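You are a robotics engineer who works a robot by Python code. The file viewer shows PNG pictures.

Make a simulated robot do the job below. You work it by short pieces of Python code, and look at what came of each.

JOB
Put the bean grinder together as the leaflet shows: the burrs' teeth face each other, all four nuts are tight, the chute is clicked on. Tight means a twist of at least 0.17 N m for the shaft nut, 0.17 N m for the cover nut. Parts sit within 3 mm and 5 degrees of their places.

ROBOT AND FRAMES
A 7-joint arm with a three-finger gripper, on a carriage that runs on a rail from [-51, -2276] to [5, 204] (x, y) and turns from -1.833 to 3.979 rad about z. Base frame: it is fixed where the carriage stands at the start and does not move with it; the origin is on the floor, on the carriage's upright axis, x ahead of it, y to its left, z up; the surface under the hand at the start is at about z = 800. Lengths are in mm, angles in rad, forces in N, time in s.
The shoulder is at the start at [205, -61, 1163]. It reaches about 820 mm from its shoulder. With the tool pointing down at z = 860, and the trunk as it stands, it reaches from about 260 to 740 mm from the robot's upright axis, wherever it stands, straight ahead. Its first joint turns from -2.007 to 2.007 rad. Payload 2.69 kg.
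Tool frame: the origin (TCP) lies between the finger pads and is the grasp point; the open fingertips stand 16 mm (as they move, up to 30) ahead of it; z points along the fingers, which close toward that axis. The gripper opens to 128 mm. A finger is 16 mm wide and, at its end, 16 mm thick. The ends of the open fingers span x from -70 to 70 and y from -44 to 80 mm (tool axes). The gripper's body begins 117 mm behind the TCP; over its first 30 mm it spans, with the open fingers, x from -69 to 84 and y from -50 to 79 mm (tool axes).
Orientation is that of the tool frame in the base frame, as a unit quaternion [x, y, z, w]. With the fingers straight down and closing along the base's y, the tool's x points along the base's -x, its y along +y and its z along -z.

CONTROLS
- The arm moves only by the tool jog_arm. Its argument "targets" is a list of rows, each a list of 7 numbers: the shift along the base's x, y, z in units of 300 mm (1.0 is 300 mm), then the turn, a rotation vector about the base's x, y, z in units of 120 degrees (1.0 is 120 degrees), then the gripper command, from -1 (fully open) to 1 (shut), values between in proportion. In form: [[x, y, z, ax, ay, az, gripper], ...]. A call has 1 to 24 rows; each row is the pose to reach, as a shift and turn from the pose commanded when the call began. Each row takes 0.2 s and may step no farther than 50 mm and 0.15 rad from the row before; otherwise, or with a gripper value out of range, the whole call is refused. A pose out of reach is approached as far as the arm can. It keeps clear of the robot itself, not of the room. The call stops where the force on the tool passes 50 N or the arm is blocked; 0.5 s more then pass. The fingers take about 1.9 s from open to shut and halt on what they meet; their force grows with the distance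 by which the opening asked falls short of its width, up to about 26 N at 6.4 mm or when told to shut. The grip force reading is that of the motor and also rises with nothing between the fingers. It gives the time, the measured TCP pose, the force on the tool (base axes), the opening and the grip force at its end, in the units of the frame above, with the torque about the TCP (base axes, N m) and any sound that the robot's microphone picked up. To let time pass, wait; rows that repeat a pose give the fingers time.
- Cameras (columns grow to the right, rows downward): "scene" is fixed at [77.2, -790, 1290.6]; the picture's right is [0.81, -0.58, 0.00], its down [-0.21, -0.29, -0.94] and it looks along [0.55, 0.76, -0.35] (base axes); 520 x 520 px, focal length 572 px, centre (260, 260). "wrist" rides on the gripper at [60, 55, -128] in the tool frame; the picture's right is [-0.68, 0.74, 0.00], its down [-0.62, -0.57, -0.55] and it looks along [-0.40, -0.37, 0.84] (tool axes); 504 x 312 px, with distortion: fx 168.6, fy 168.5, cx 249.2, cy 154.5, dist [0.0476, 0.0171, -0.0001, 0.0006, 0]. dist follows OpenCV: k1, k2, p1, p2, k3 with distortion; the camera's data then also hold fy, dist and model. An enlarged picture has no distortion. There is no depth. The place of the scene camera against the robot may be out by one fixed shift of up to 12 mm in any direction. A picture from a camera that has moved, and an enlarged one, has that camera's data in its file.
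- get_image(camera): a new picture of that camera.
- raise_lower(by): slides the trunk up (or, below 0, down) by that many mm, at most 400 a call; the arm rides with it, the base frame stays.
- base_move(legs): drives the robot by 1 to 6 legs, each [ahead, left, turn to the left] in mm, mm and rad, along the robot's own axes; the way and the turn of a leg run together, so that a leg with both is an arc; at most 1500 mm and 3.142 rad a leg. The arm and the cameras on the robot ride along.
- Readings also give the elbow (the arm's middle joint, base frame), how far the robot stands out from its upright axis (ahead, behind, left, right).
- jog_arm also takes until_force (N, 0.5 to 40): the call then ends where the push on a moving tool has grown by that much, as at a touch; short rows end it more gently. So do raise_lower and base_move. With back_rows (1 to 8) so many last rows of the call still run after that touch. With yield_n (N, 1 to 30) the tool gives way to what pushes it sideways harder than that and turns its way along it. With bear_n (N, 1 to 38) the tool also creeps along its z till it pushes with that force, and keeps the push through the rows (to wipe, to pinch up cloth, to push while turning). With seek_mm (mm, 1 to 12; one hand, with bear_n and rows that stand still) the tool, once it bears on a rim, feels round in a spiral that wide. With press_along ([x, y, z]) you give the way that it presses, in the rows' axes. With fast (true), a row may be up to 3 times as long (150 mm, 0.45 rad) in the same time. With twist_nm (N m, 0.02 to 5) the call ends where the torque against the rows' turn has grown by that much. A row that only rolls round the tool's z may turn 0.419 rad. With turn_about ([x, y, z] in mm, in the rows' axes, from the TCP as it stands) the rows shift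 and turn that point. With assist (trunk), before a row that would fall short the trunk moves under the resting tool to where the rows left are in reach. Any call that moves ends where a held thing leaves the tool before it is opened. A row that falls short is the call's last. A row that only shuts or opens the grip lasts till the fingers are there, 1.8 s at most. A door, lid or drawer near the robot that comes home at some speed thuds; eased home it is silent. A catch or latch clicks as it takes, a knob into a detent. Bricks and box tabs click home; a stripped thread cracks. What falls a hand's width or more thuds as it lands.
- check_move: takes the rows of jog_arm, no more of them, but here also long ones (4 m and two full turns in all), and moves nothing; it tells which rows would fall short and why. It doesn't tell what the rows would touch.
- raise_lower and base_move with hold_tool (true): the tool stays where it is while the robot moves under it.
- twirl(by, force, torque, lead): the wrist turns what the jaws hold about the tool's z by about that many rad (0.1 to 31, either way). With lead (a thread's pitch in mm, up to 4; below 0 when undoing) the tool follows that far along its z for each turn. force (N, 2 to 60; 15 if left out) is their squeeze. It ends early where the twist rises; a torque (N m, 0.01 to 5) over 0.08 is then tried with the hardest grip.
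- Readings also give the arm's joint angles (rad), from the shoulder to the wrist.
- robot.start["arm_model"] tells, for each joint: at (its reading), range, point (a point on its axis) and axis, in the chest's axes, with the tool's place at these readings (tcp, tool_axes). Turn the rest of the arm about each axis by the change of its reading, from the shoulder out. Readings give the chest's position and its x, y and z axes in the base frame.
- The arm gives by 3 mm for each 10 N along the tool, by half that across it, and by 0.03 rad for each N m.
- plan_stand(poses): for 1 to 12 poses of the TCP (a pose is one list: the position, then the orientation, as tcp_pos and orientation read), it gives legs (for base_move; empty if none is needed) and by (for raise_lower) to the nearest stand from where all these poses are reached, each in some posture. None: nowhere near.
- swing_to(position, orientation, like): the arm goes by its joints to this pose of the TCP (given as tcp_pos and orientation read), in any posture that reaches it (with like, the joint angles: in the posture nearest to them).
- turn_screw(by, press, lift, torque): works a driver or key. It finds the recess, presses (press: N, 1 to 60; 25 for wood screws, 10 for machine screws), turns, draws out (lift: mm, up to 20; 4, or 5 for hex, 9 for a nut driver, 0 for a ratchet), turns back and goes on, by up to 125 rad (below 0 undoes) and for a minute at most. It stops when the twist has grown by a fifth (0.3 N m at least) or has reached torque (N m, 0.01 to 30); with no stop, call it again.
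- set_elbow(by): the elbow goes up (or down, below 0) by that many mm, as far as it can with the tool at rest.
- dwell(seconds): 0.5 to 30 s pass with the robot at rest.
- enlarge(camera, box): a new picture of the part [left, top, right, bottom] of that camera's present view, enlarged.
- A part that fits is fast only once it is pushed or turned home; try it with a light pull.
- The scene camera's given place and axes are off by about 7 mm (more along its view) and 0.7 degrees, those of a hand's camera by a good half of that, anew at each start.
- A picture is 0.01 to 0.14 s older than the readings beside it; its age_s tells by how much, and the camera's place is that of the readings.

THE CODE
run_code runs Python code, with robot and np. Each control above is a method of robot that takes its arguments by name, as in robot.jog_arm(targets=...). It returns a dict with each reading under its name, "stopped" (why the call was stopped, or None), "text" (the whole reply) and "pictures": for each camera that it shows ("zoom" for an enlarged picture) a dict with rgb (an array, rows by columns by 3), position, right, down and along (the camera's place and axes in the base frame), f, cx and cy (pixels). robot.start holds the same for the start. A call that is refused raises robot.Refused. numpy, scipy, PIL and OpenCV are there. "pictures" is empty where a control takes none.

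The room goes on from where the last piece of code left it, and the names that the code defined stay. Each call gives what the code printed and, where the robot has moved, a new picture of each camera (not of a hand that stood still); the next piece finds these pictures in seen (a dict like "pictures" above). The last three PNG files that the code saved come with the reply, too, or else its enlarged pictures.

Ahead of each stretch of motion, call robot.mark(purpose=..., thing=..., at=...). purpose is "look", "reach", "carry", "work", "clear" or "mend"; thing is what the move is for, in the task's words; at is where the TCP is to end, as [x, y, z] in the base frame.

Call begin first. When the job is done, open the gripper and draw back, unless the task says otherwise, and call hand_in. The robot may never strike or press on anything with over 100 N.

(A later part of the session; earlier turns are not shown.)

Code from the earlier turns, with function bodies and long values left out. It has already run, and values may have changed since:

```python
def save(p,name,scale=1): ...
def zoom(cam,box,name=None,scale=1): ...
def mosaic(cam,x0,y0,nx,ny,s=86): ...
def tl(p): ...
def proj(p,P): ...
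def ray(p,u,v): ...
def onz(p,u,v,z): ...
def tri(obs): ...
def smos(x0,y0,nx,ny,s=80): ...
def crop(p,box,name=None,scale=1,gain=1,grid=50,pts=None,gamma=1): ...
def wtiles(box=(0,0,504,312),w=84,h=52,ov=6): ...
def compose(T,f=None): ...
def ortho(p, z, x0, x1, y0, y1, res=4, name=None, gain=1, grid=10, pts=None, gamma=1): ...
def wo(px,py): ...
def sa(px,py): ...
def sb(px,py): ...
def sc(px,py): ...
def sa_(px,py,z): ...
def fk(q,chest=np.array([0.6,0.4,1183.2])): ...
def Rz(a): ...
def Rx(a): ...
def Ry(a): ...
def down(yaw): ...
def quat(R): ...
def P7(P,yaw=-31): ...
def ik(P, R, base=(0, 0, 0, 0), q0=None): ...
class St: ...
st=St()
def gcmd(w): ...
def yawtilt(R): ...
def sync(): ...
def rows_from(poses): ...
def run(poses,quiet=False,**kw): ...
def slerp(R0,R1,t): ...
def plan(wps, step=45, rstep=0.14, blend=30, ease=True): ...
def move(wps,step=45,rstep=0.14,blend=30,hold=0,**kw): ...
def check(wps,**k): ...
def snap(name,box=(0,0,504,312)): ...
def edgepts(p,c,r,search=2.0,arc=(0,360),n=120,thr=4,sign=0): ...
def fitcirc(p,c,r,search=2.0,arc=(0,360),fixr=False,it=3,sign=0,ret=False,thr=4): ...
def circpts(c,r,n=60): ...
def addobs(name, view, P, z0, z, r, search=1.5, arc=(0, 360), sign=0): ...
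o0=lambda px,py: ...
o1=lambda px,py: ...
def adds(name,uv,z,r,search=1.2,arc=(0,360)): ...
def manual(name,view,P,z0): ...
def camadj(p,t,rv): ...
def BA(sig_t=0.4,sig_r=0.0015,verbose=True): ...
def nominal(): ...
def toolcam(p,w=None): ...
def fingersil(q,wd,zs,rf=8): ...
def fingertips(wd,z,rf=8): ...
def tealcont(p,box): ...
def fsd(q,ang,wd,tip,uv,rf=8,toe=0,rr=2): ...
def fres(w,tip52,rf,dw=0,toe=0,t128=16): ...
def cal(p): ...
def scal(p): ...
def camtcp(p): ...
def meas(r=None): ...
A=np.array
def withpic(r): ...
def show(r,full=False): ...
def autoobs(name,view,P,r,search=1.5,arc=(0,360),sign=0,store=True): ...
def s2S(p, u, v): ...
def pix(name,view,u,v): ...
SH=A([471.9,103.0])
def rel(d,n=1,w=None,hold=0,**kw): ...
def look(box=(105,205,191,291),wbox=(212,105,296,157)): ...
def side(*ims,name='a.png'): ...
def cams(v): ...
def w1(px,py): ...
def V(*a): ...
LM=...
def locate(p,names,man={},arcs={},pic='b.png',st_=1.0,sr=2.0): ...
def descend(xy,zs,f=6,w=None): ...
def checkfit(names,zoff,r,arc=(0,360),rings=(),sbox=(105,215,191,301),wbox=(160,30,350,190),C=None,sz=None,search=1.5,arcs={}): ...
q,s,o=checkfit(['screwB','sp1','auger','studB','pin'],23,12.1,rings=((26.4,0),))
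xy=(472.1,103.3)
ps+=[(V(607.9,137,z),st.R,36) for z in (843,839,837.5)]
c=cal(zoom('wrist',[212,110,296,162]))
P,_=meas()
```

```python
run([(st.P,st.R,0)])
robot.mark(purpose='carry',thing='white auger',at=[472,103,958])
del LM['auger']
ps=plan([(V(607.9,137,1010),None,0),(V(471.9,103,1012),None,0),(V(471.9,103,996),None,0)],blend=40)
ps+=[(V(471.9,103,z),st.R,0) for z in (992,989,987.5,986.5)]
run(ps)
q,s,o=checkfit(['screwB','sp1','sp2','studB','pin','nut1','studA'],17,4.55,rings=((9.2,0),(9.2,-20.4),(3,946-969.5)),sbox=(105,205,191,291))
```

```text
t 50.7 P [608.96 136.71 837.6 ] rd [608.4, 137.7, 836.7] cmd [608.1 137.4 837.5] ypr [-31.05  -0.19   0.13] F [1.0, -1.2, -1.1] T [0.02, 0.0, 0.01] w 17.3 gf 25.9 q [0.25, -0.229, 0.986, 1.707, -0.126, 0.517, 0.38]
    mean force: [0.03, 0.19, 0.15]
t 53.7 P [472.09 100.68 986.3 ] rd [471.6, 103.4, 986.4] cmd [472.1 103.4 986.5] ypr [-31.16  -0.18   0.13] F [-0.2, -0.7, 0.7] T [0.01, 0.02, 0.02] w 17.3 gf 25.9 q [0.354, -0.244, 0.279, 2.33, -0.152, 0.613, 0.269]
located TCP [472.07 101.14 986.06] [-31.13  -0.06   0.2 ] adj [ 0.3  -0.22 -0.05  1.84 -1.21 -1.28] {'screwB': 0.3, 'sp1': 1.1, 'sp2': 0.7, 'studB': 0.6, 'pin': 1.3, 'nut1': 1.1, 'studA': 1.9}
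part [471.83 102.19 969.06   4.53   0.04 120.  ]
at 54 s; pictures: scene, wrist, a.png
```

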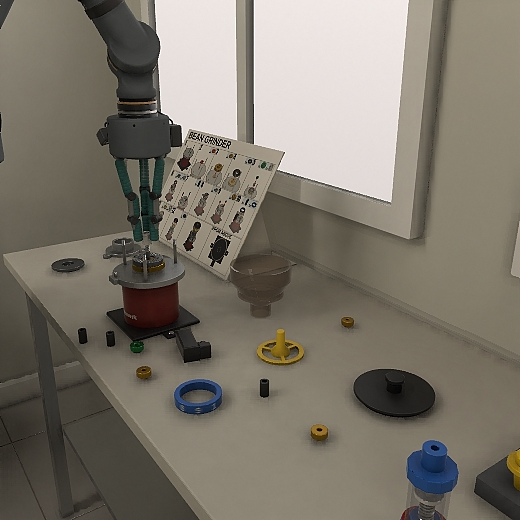

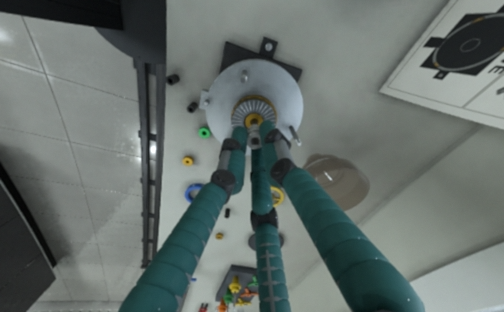

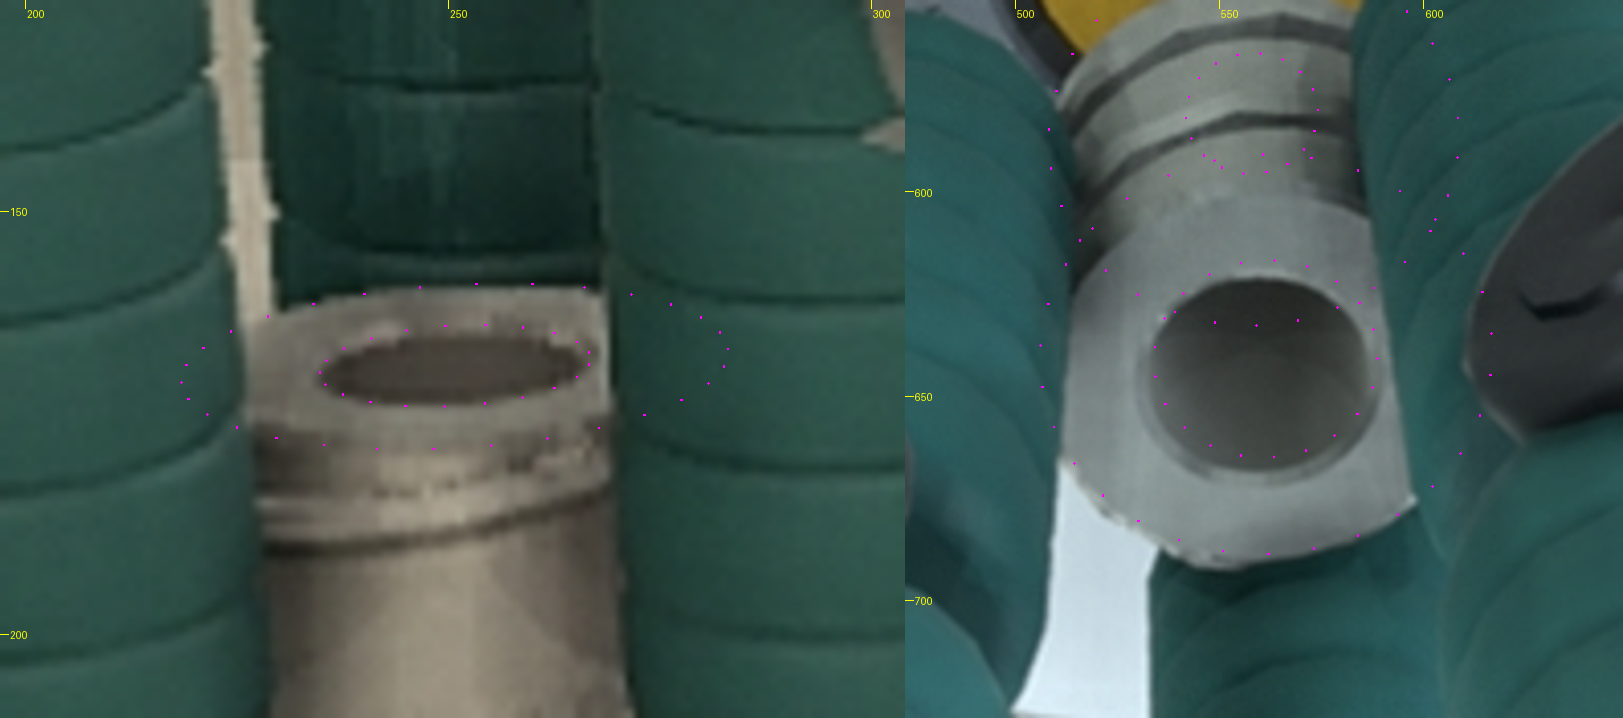

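```python
SH=A([472.1,102.6])
r=descend((472.25,103.55),[985.5,984,982,979,976,974,972,969,965,962,960,958.5,957,955.5,954],f=6)
```

```text
t 57.3 P [471.45 103.19 955.74] rd [471.9, 102.7, 958.5] cmd [472.25 103.55 957.12] ypr [-31.1   -0.18   0.17] F [0.6, 0.2, 0.3] T [-0.01, 0.0, -0.01] w 17.3 gf 26.1 q [0.349, -0.239, 0.374, 2.363, -0.112, 0.466, 0.304]
    stopped in row 15: the force on the tool changed by as much as was asked; the commanded pose now lies on the row's line, as far along as the tool got
at 57 s; pictures: scene, wrist
```

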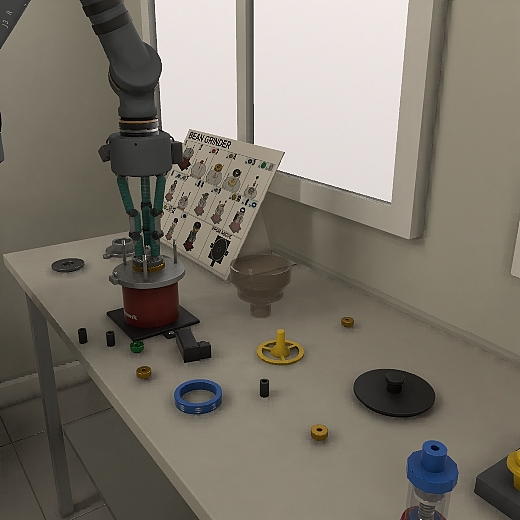

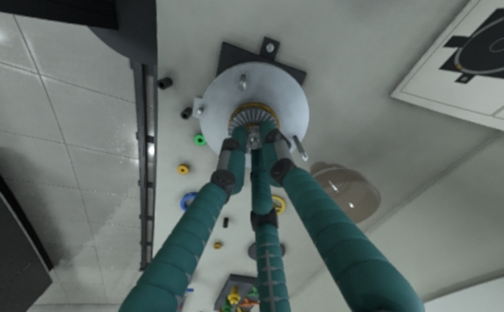

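```python
robot.mark(purpose='clear',thing='white auger',at=[472,103,995])
run([(st.P+A([0,0,0.8]),st.R,30)]*2,quiet=True)
robot.mark(purpose='reach',thing='green shaft nut',at=[399,11,834])
wps=[(V(471.9,103,1000),None,32),(V(399.2,10.9,995),down(5),38),(V(399.2,10.9,848),down(15),38)]
check(wps)
ps=plan(wps,blend=40)
ps+=[(V(399.2,10.9,z),down(15),38) for z in (841,837,834.5)]
run(ps)
c=cal(zoom('wrist',[212,110,296,162]));P,_=meas()
print(fitcirc(c,[P[0],P[1],P[2]-21],4.35,3)-np.r_[P,0,0,0])
s=scal(zoom('scene',[95,225,181,311]))
side(crop(c,[0,0,504,312],None,1.7,1.3),crop(s,[150,50,400,330],None,3,1.3))
```

```text
10 every row is in reach
t 61.0 P [401.4   10.21 832.33] rd [401.0, 11.7, 833.9] cmd [399.4  11.3 834.5] ypr [14.93 -0.12 -0.27] F [0.1, 1.0, 0.0] T [0.04, -0.02, 0.01] w 38.1 gf 0.1 q [1.131, -1.019, 0.855, 2.306, 0.202, -0.026, -0.567]
[ -0.96  -0.29 -21.     4.61   0.1  120.  ]
at 61 s; pictures: scene, wrist, a.png
```

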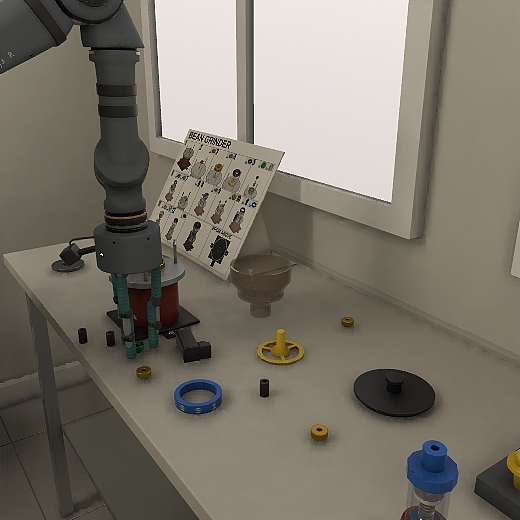

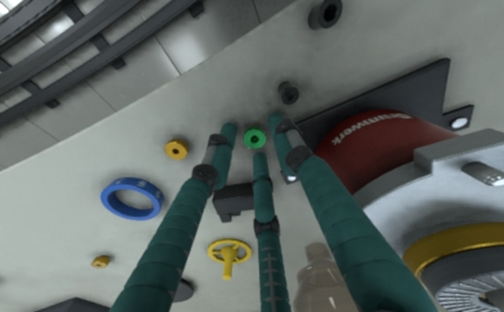

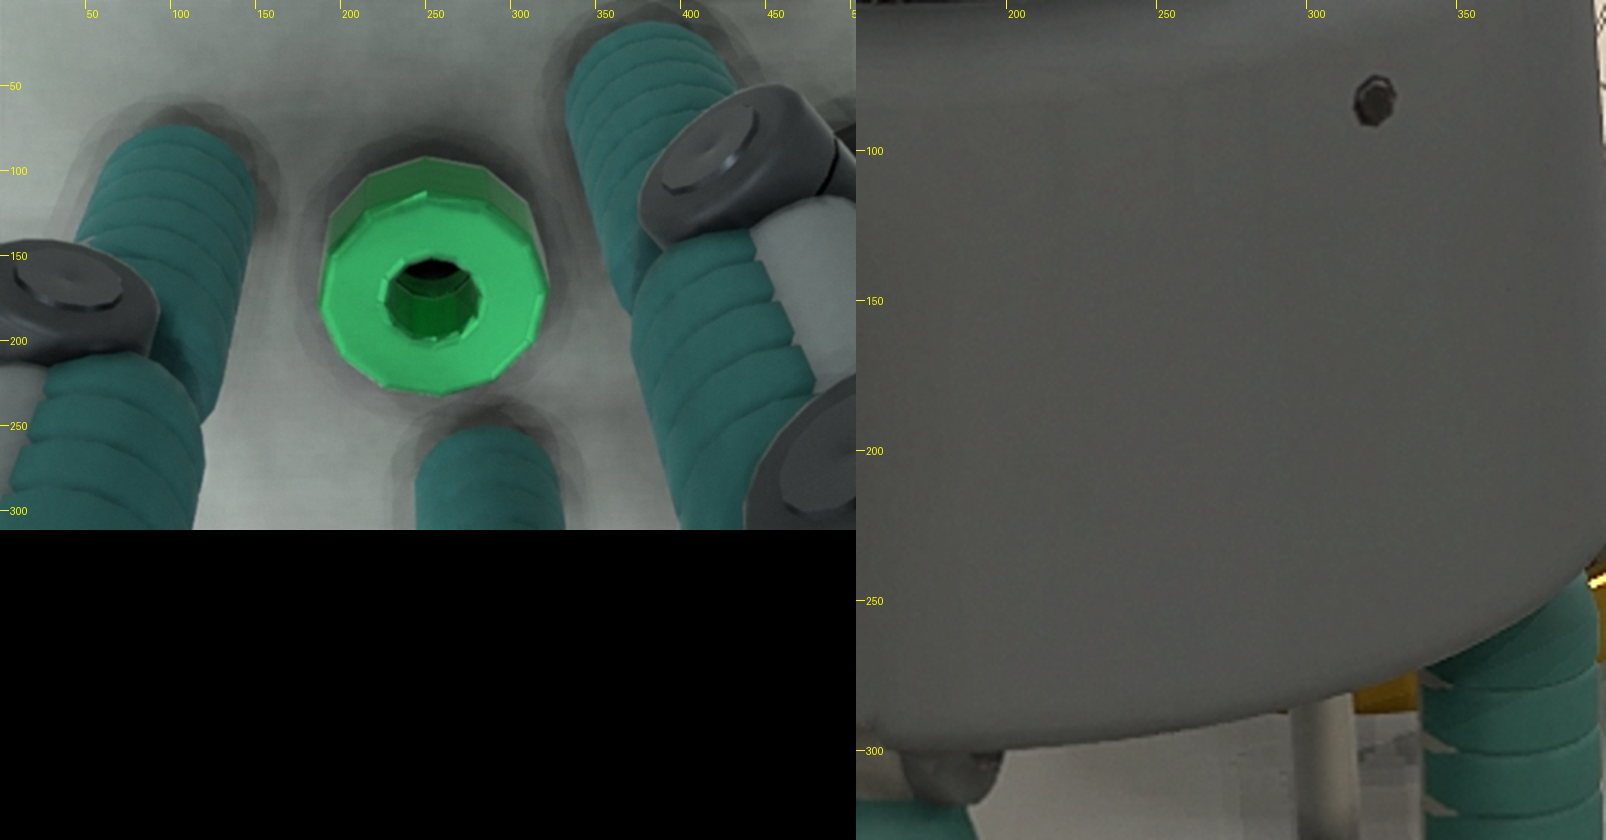

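```python
run([(st.P+A([-0.5,0,0]),st.R,0)])
robot.mark(purpose='carry',thing='green shaft nut',at=[472,103,979])
del LM['green']
ps=plan([(V(399.2,10.9,1005),down(0),0),(V(471.9,103,1008),down(-31),0),(V(471.9,103,992),None,0)],blend=40)
ps+=[(V(472,103.1,z),down(-31),0) for z in (988,985,983.5,982.5)]
run(ps)
q,s,o=checkfit(['screwB','sp1','sp2','studB','pin','nut1'],20.3,4.55,rings=((11.3,0),(11.3,-9),(8,-13.5),(9,-21),(4,-18)),sbox=(105,205,191,291))
```

```text
t 62.0 P [401.42  10.13 832.33] rd [401.0, 11.6, 833.9] cmd [398.9  11.3 834.5] ypr [14.93 -0.13 -0.26] F [-1.0, -0.4, -0.7] T [0.02, 0.0, 0.0] w 22.1 gf 26.6 q [1.133, -1.023, 0.855, 2.304, 0.202, -0.024, -0.565]
t 65.2 P [474.08 101.31 983.95] rd [474.1, 103.5, 982.6] cmd [472.2 103.5 982.5] ypr [-30.9   -0.02  -0.17] F [-0.3, 0.0, 0.3] T [-0.01, -0.03, 0.0] w 22.1 gf 25.8 q [0.51, -0.492, 0.316, 2.286, -0.164, 0.623, 0.36]
bad sp2 [371.66  55.59 824.16   4.07   0.04 120.  ]
located TCP [474.02 101.75 983.19] [-30.87   0.03  -0.06] adj [ 0.06 -0.44  0.39  2.24  0.07 -0.63] {'screwB': 0.4, 'sp1': 0.8, 'studB': 0.2, 'pin': 0.3, 'nut1': 0.9}
part [474.5  102.22 962.89   4.44   0.11 120.  ]
at 65 s; pictures: scene, wrist, a.png
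```

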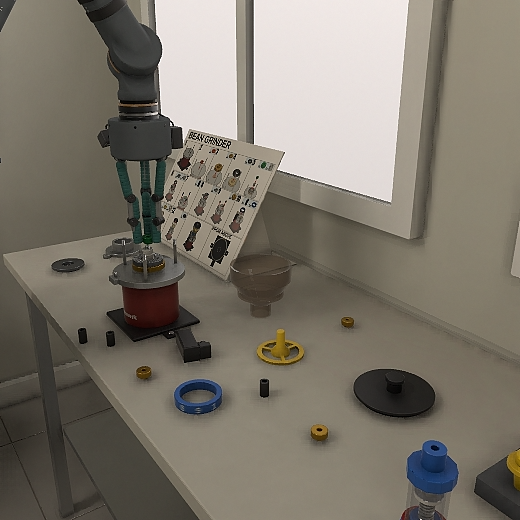

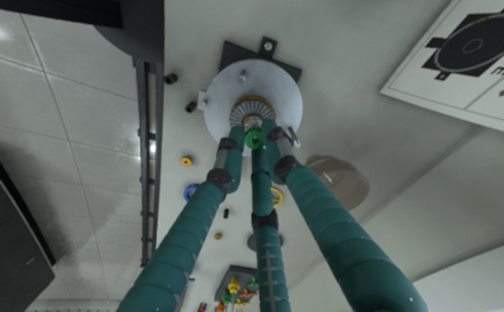

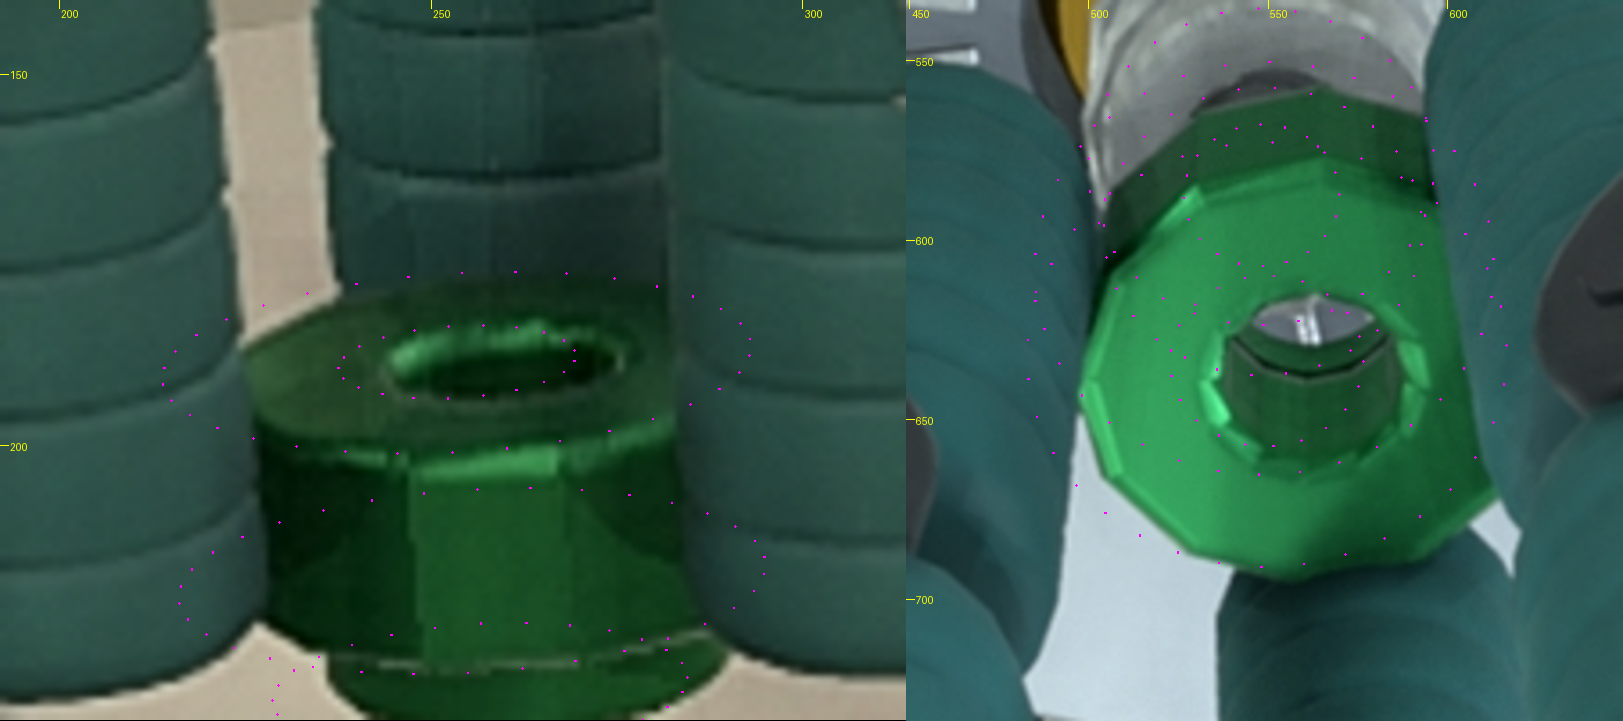

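```python
rel([-1.6,0.2,-1.8],2)
q,s,o=checkfit(['screwB','sp1','studB','pin','nut1'],20.5,4.55,rings=((11.3,0),(8,-13.5)),sbox=(105,205,191,291))
```

```text
t 65.8 P [471.39 102.71 981.49] rd [472.3, 103.4, 980.3] cmd [470.6 103.7 980.7] ypr [-30.81   0.08  -0.15] F [0.3, 0.0, 0.0] T [0.02, -0.02, 0.04] w 22.1 gf 25.7 q [0.51, -0.494, 0.314, 2.302, -0.159, 0.607, 0.367]
located TCP [471.36 102.3  981.37] [-30.85   0.06  -0.07] adj [-0.16  0.46  0.29  1.35  0.19  0.86] {'screwB': 0.3, 'sp1': 1.3, 'studB': 0.1, 'pin': 0.4, 'nut1': 0.8}
part [471.88 102.66 960.87   4.43   0.11 120.  ]
at 66 s; pictures: scene, wrist, a.png
```

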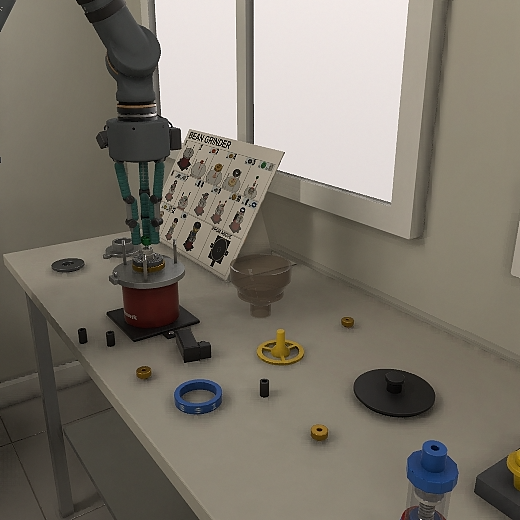

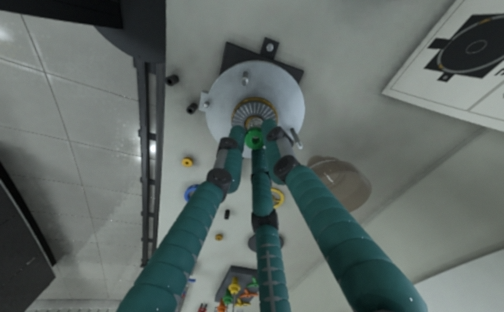

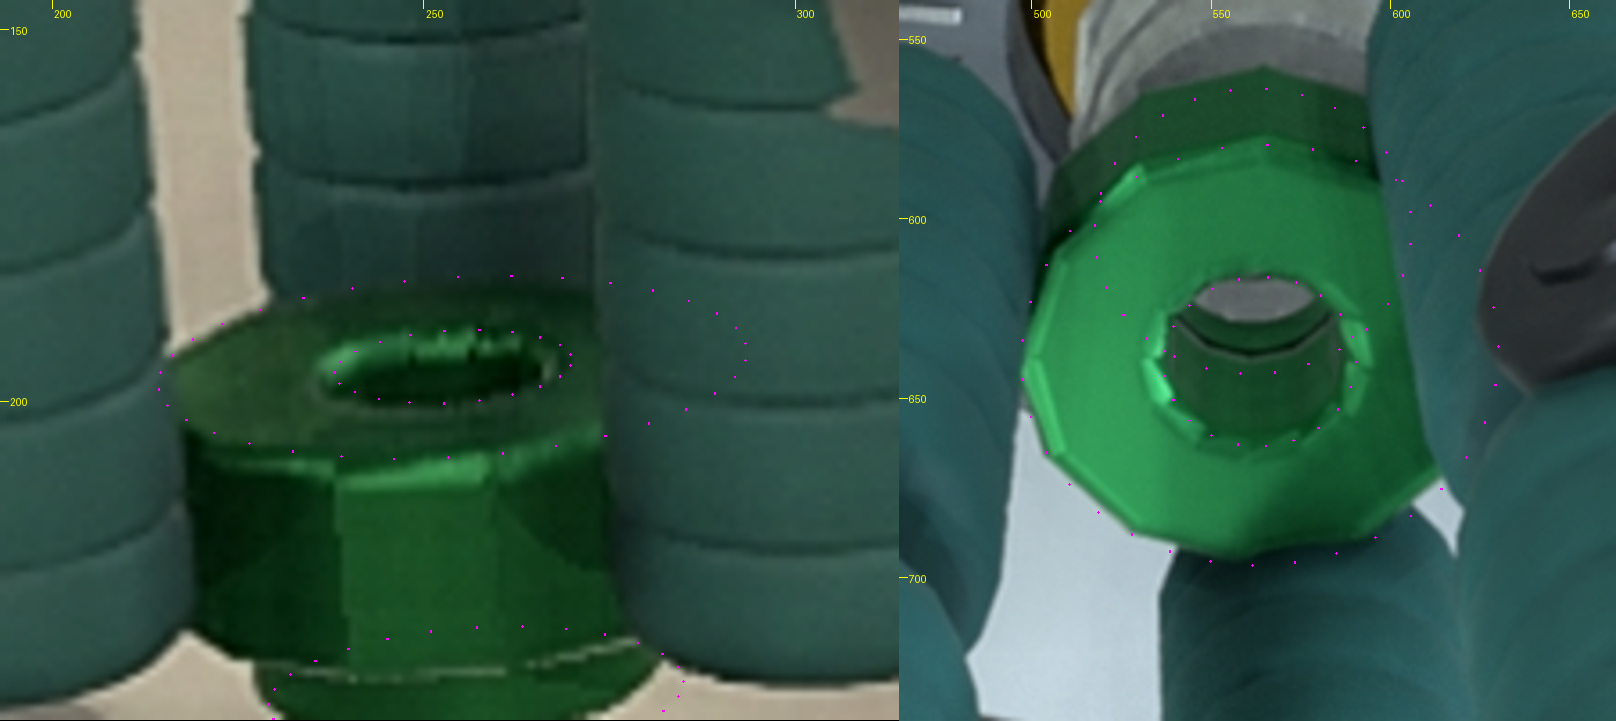

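```python
r=descend((471.0,103.6),[980,979,978,977,976,975,974,973,972,971],f=4)
q,s,o=checkfit(['screwB','sp1','studB','pin','nut1'],20.5,4.55,rings=((11.3,0),(8,-13.5),(11.3,-9)),sbox=(105,205,191,291))
crop(s,[170,140,340,320],'b.png',5,1.5,pts=proj(s,np.vstack([circpts([*SH,940.5],8.7,30),circpts([*SH,946],4,20)])))
```

```text
t 67.0 P [471.69 101.29 978.4 ] rd [471.7, 104.4, 978.9] cmd [471.   103.6  978.65] ypr [-30.92   0.01  -0.22] F [0.4, -0.1, 0.6] T [-0.02, -0.02, -0.03] w 22.1 gf 26.4 q [0.51, -0.494, 0.323, 2.302, -0.157, 0.599, 0.37]
    stopped in row 4: the force on the tool changed by as much as was asked; the commanded pose now lies on the row's line, as far along as the tool got
located TCP [471.67 102.15 978.93] [-30.88   0.06  -0.08] adj [ 0.18 -0.01 -0.9   2.48  0.27 -0.69] {'screwB': 0.2, 'sp1': 1.2, 'studB': 0.2, 'pin': 0.6, 'nut1': 1.0}
part [472.25 102.63 958.43   4.44   0.11 120.  ]
at 67 s; pictures: scene, wrist, a.png, b.png
```

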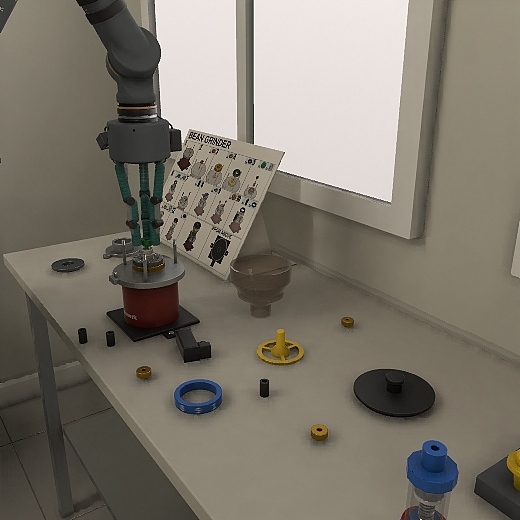

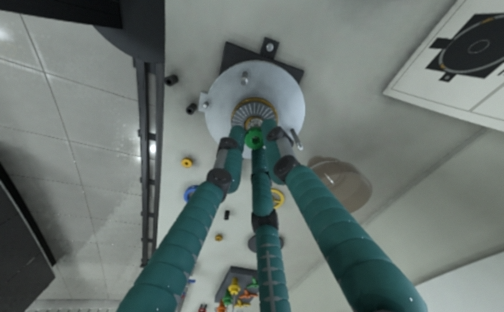

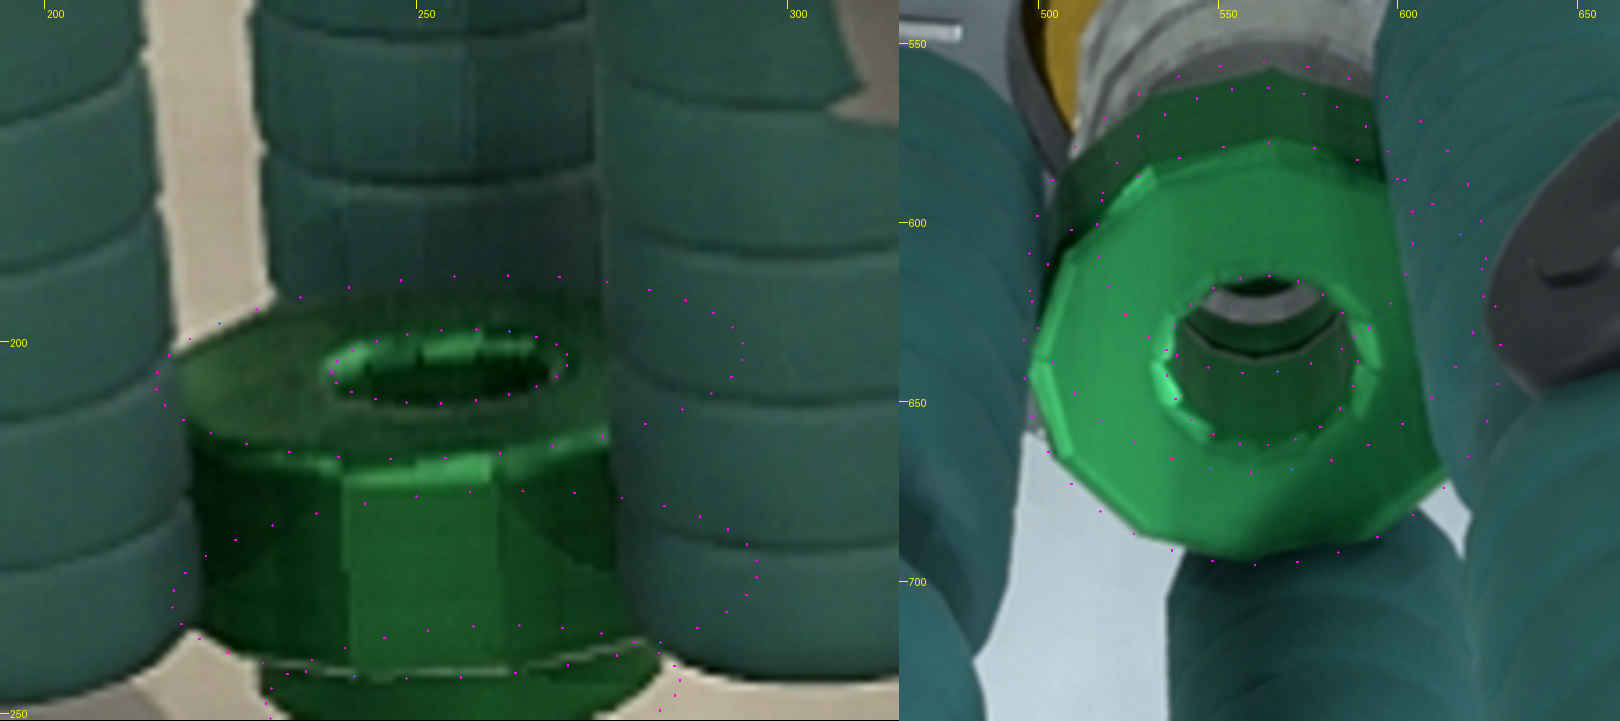

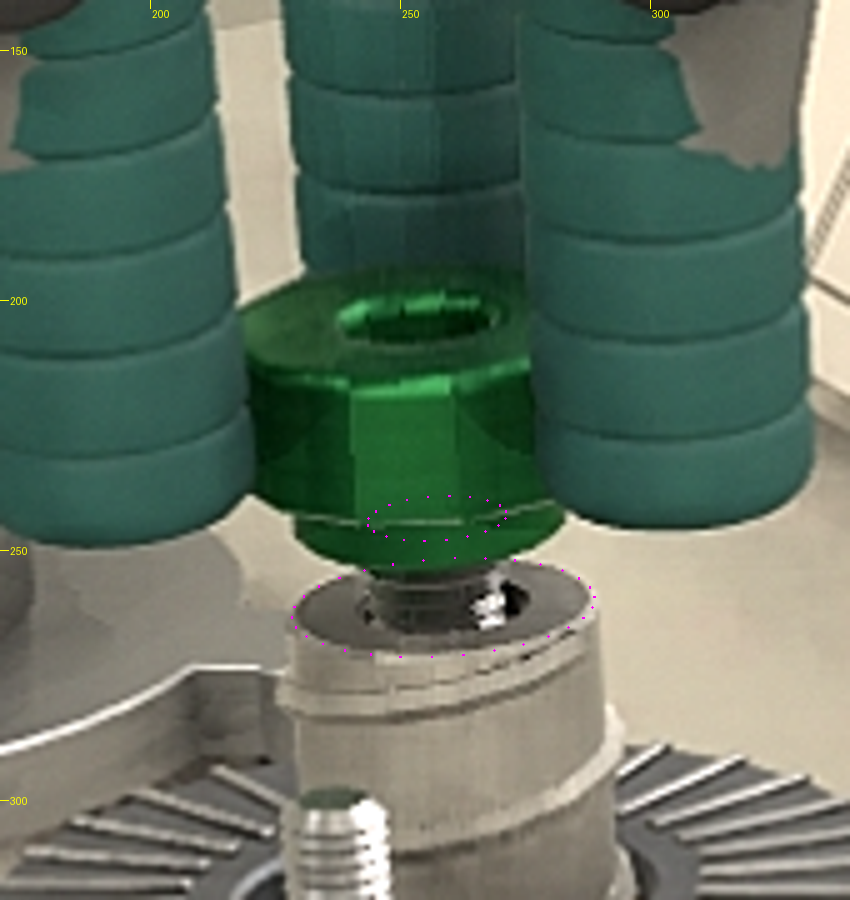

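```python
robot.mark(purpose='work',thing='green shaft nut',at=[472,103,974])
P0=st.P+A([0.2,0,0])
r=run([(P0,down(-31-d),0) for d in np.linspace(0,136,9)[1:]],bear_n=4,twist_nm=0.15)
def shaftpic(name='a.png'):
    s=scal(zoom('scene',[105,205,191,291]))
    return crop(s,[170,140,340,320],name,5,1.5,pts=proj(s,np.vstack([circpts([*SH,940.5],8.7,30),circpts([*SH,946],4,20)])))
shaftpic()
```

```text
t 69.1 P [471.4  104.02 977.46] rd [472.6, 104.5, 978.0] cmd [472.6 104.5 978. ] ypr [-167.24   -0.07    0.05] F [2.1, 1.8, 3.2] T [0.06, -0.04, 0.02] w 22.1 gf 26.1 q [0.136, 0.096, 0.3, 2.347, -0.145, 0.571, 2.534]
at 69 s; pictures: scene, wrist, a.png
```

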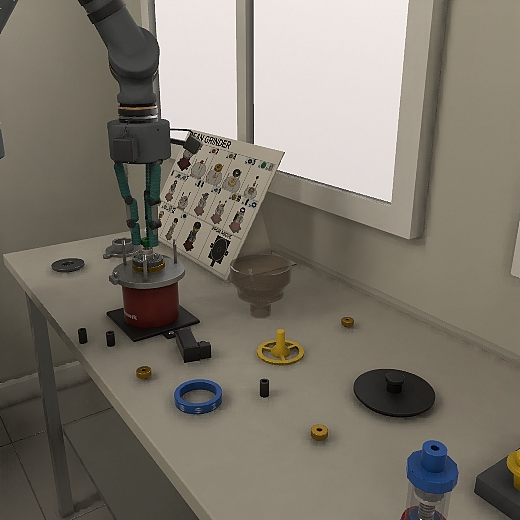

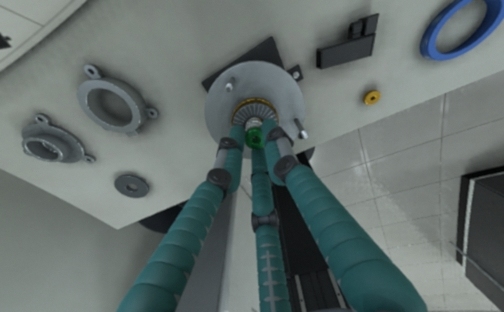

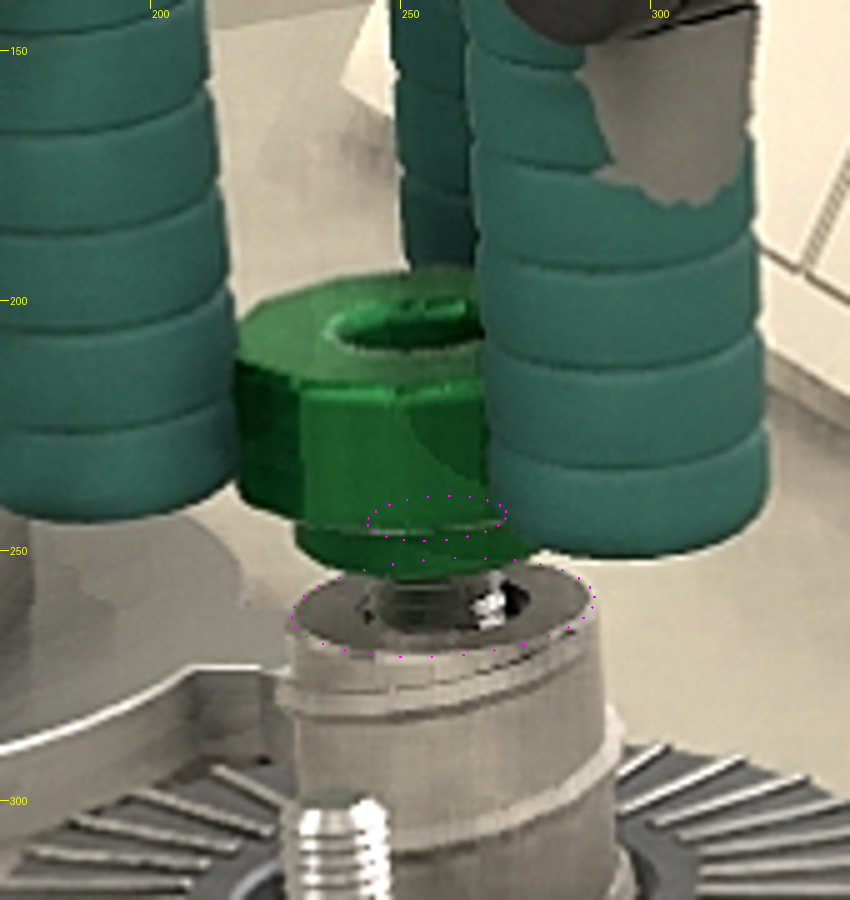

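```python
r=robot.twirl(by=27,force=15,torque=0.25,lead=1.25);r=withpic(r);st.r=r;sync();st.w=r['grip_width'];show(r)
shaftpic()
```

```text
t 131.3 P [471.57 103.72 973.48] rd [471.8, 104.4, 974.0] cmd [471.57 103.72 973.48] ypr [-177.82   -0.36    0.82] F [-0.2, 0.1, 0.6] T [0.01, -0.01, -0.01] w 32.6 gf 0.0 q [-0.211, 0.649, 0.358, 2.267, -0.122, 0.599, 2.48]
    mean force: [-0.03, 0.2, 0.14]
    fingers rolled: 19.024
    strokes: 7
at 131 s; pictures: scene, wrist, a.png
```

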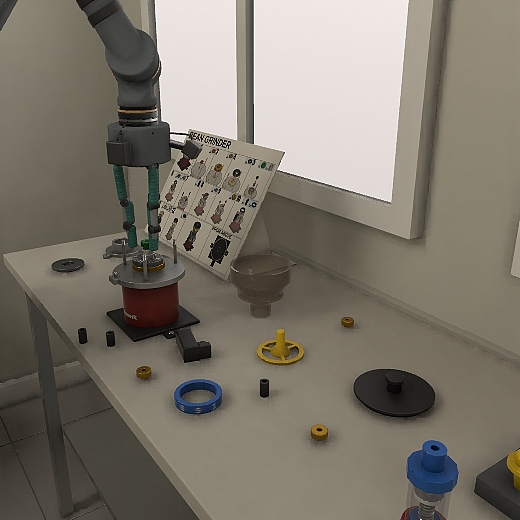

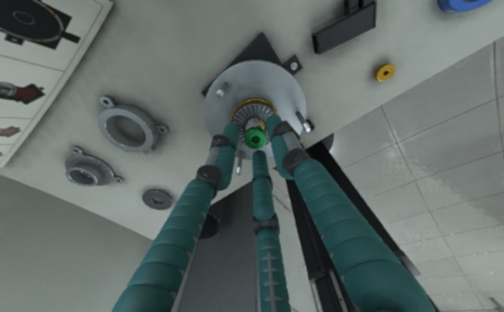

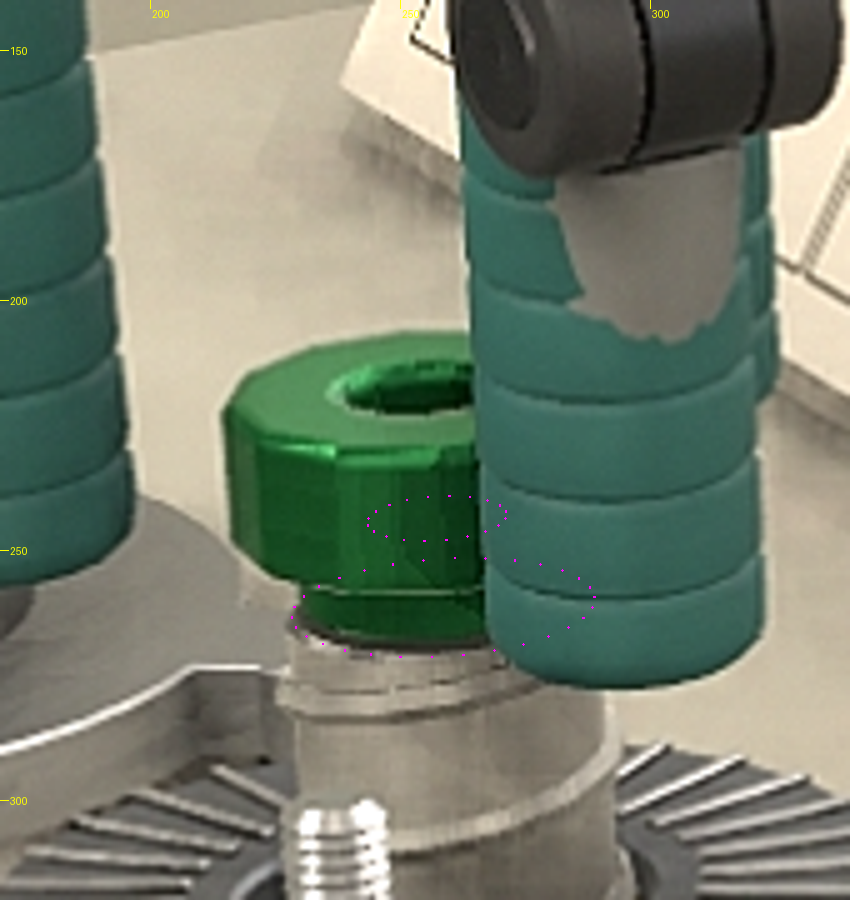

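```python
print(r['text']);print({k:v for k,v in r.items() if k not in('text','pictures')})
s=scal(zoom('scene',[132,232,162,262]));save(s,'a.png',2)
```

```text
clock: 131.3
tcp_pos: [471.8, 104.4, 974.0]
orientation: [1.0, 0.02, 0.003, -0.007]
wrist_force: [-0.2, 0.1, 0.6]
mean force: [-0.03, 0.2, 0.14]
wrist_torque: [0.01, -0.01, -0.01]
grip_width: 32.6
grip_force: 0.0
joint angles: [-0.211, 0.649, 0.358, 2.267, -0.122, 0.599, 2.48]
elbow: [340.1, 160.7, 1438.7]
trunk travel left (down, up): [-800.0, 190.0]
robot x, y, heading: [5.7, 189.2, -0.002]
stands out: [553.0, 219.0, 229.0, 2675.0]
chest position: [4.4, 186.1, 1182.7]
chest axes: [[1.0, -0.0041, 0.0], [0.0041, 1.0, 0.0], [0.0, 0.0, 1.0]]
fingers rolled: 19.024
strokes: 7
{'stopped': None, 'clock': 131.3, 'tcp_pos': [471.8, 104.4, 974.0], 'orientation': [1.0, 0.02, 0.003, -0.007], 'wrist_force': [-0.2, 0.1, 0.6], 'mean force': [-0.03, 0.2, 0.14], 'wrist_torque': [0.01, -0.01, -0.01], 'grip_width': 32.6, 'grip_force': 0.0, 'joint angles': [-0.211, 0.649, 0.358, 2.267, -0.122, 0.599, 2.48], 'elbow': [340.1, 160.7, 1438.7], 'trunk travel left (down, up)': [-800.0, 190.0], 'robot x, y, heading': [5.7, 189.2, -0.002], 'stands out': [553.0, 219.0, 229.0, 2675.0], 'chest position': [4.4, 186.1, 1182.7], 'chest axes': [[1.0, -0.0041, 0.0], [0.0041, 1.0, 0.0], [0.0, 0.0, 1.0]], 'fingers rolled': 19.024, 'strokes': 7}
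at 131 s; pictures: a.png
```

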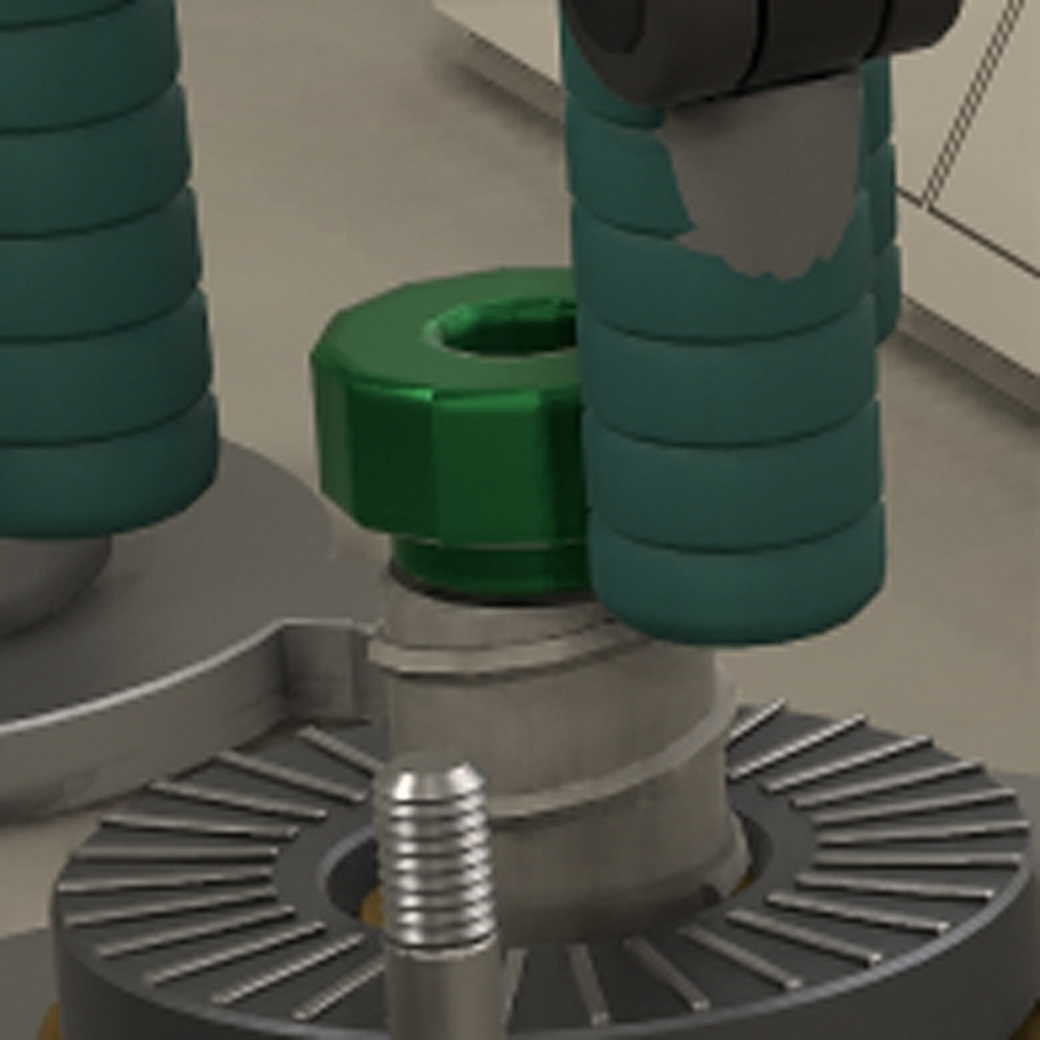

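```python
p=snap('v7',(50,30,350,220))
r=robot.twirl(by=9,force=15,torque=0.25,lead=1.25);r=withpic(r);st.r=r;sync();st.w=r['grip_width'];show(r)
shaftpic();save(p,'b.png',0.9)
```

```text
t 160.8 P [471.84 102.8  973.01] rd [470.8, 102.2, 972.2] cmd [471.84 102.8  973.01] ypr [21.65 -0.08  0.8 ] F [0.3, -0.2, 0.5] T [0.01, 0.01, 0.02] w 32.6 gf 0.0 q [0.257, -0.079, 0.316, 2.356, -0.105, 0.545, -0.73]
    mean force: [-0.1, 0.18, 0.07]
    fingers rolled: 3.805
    strokes: 4
    stopped: the twist at the wrist rose to the torque asked for
at 161 s; pictures: scene, wrist, a.png, b.png
```

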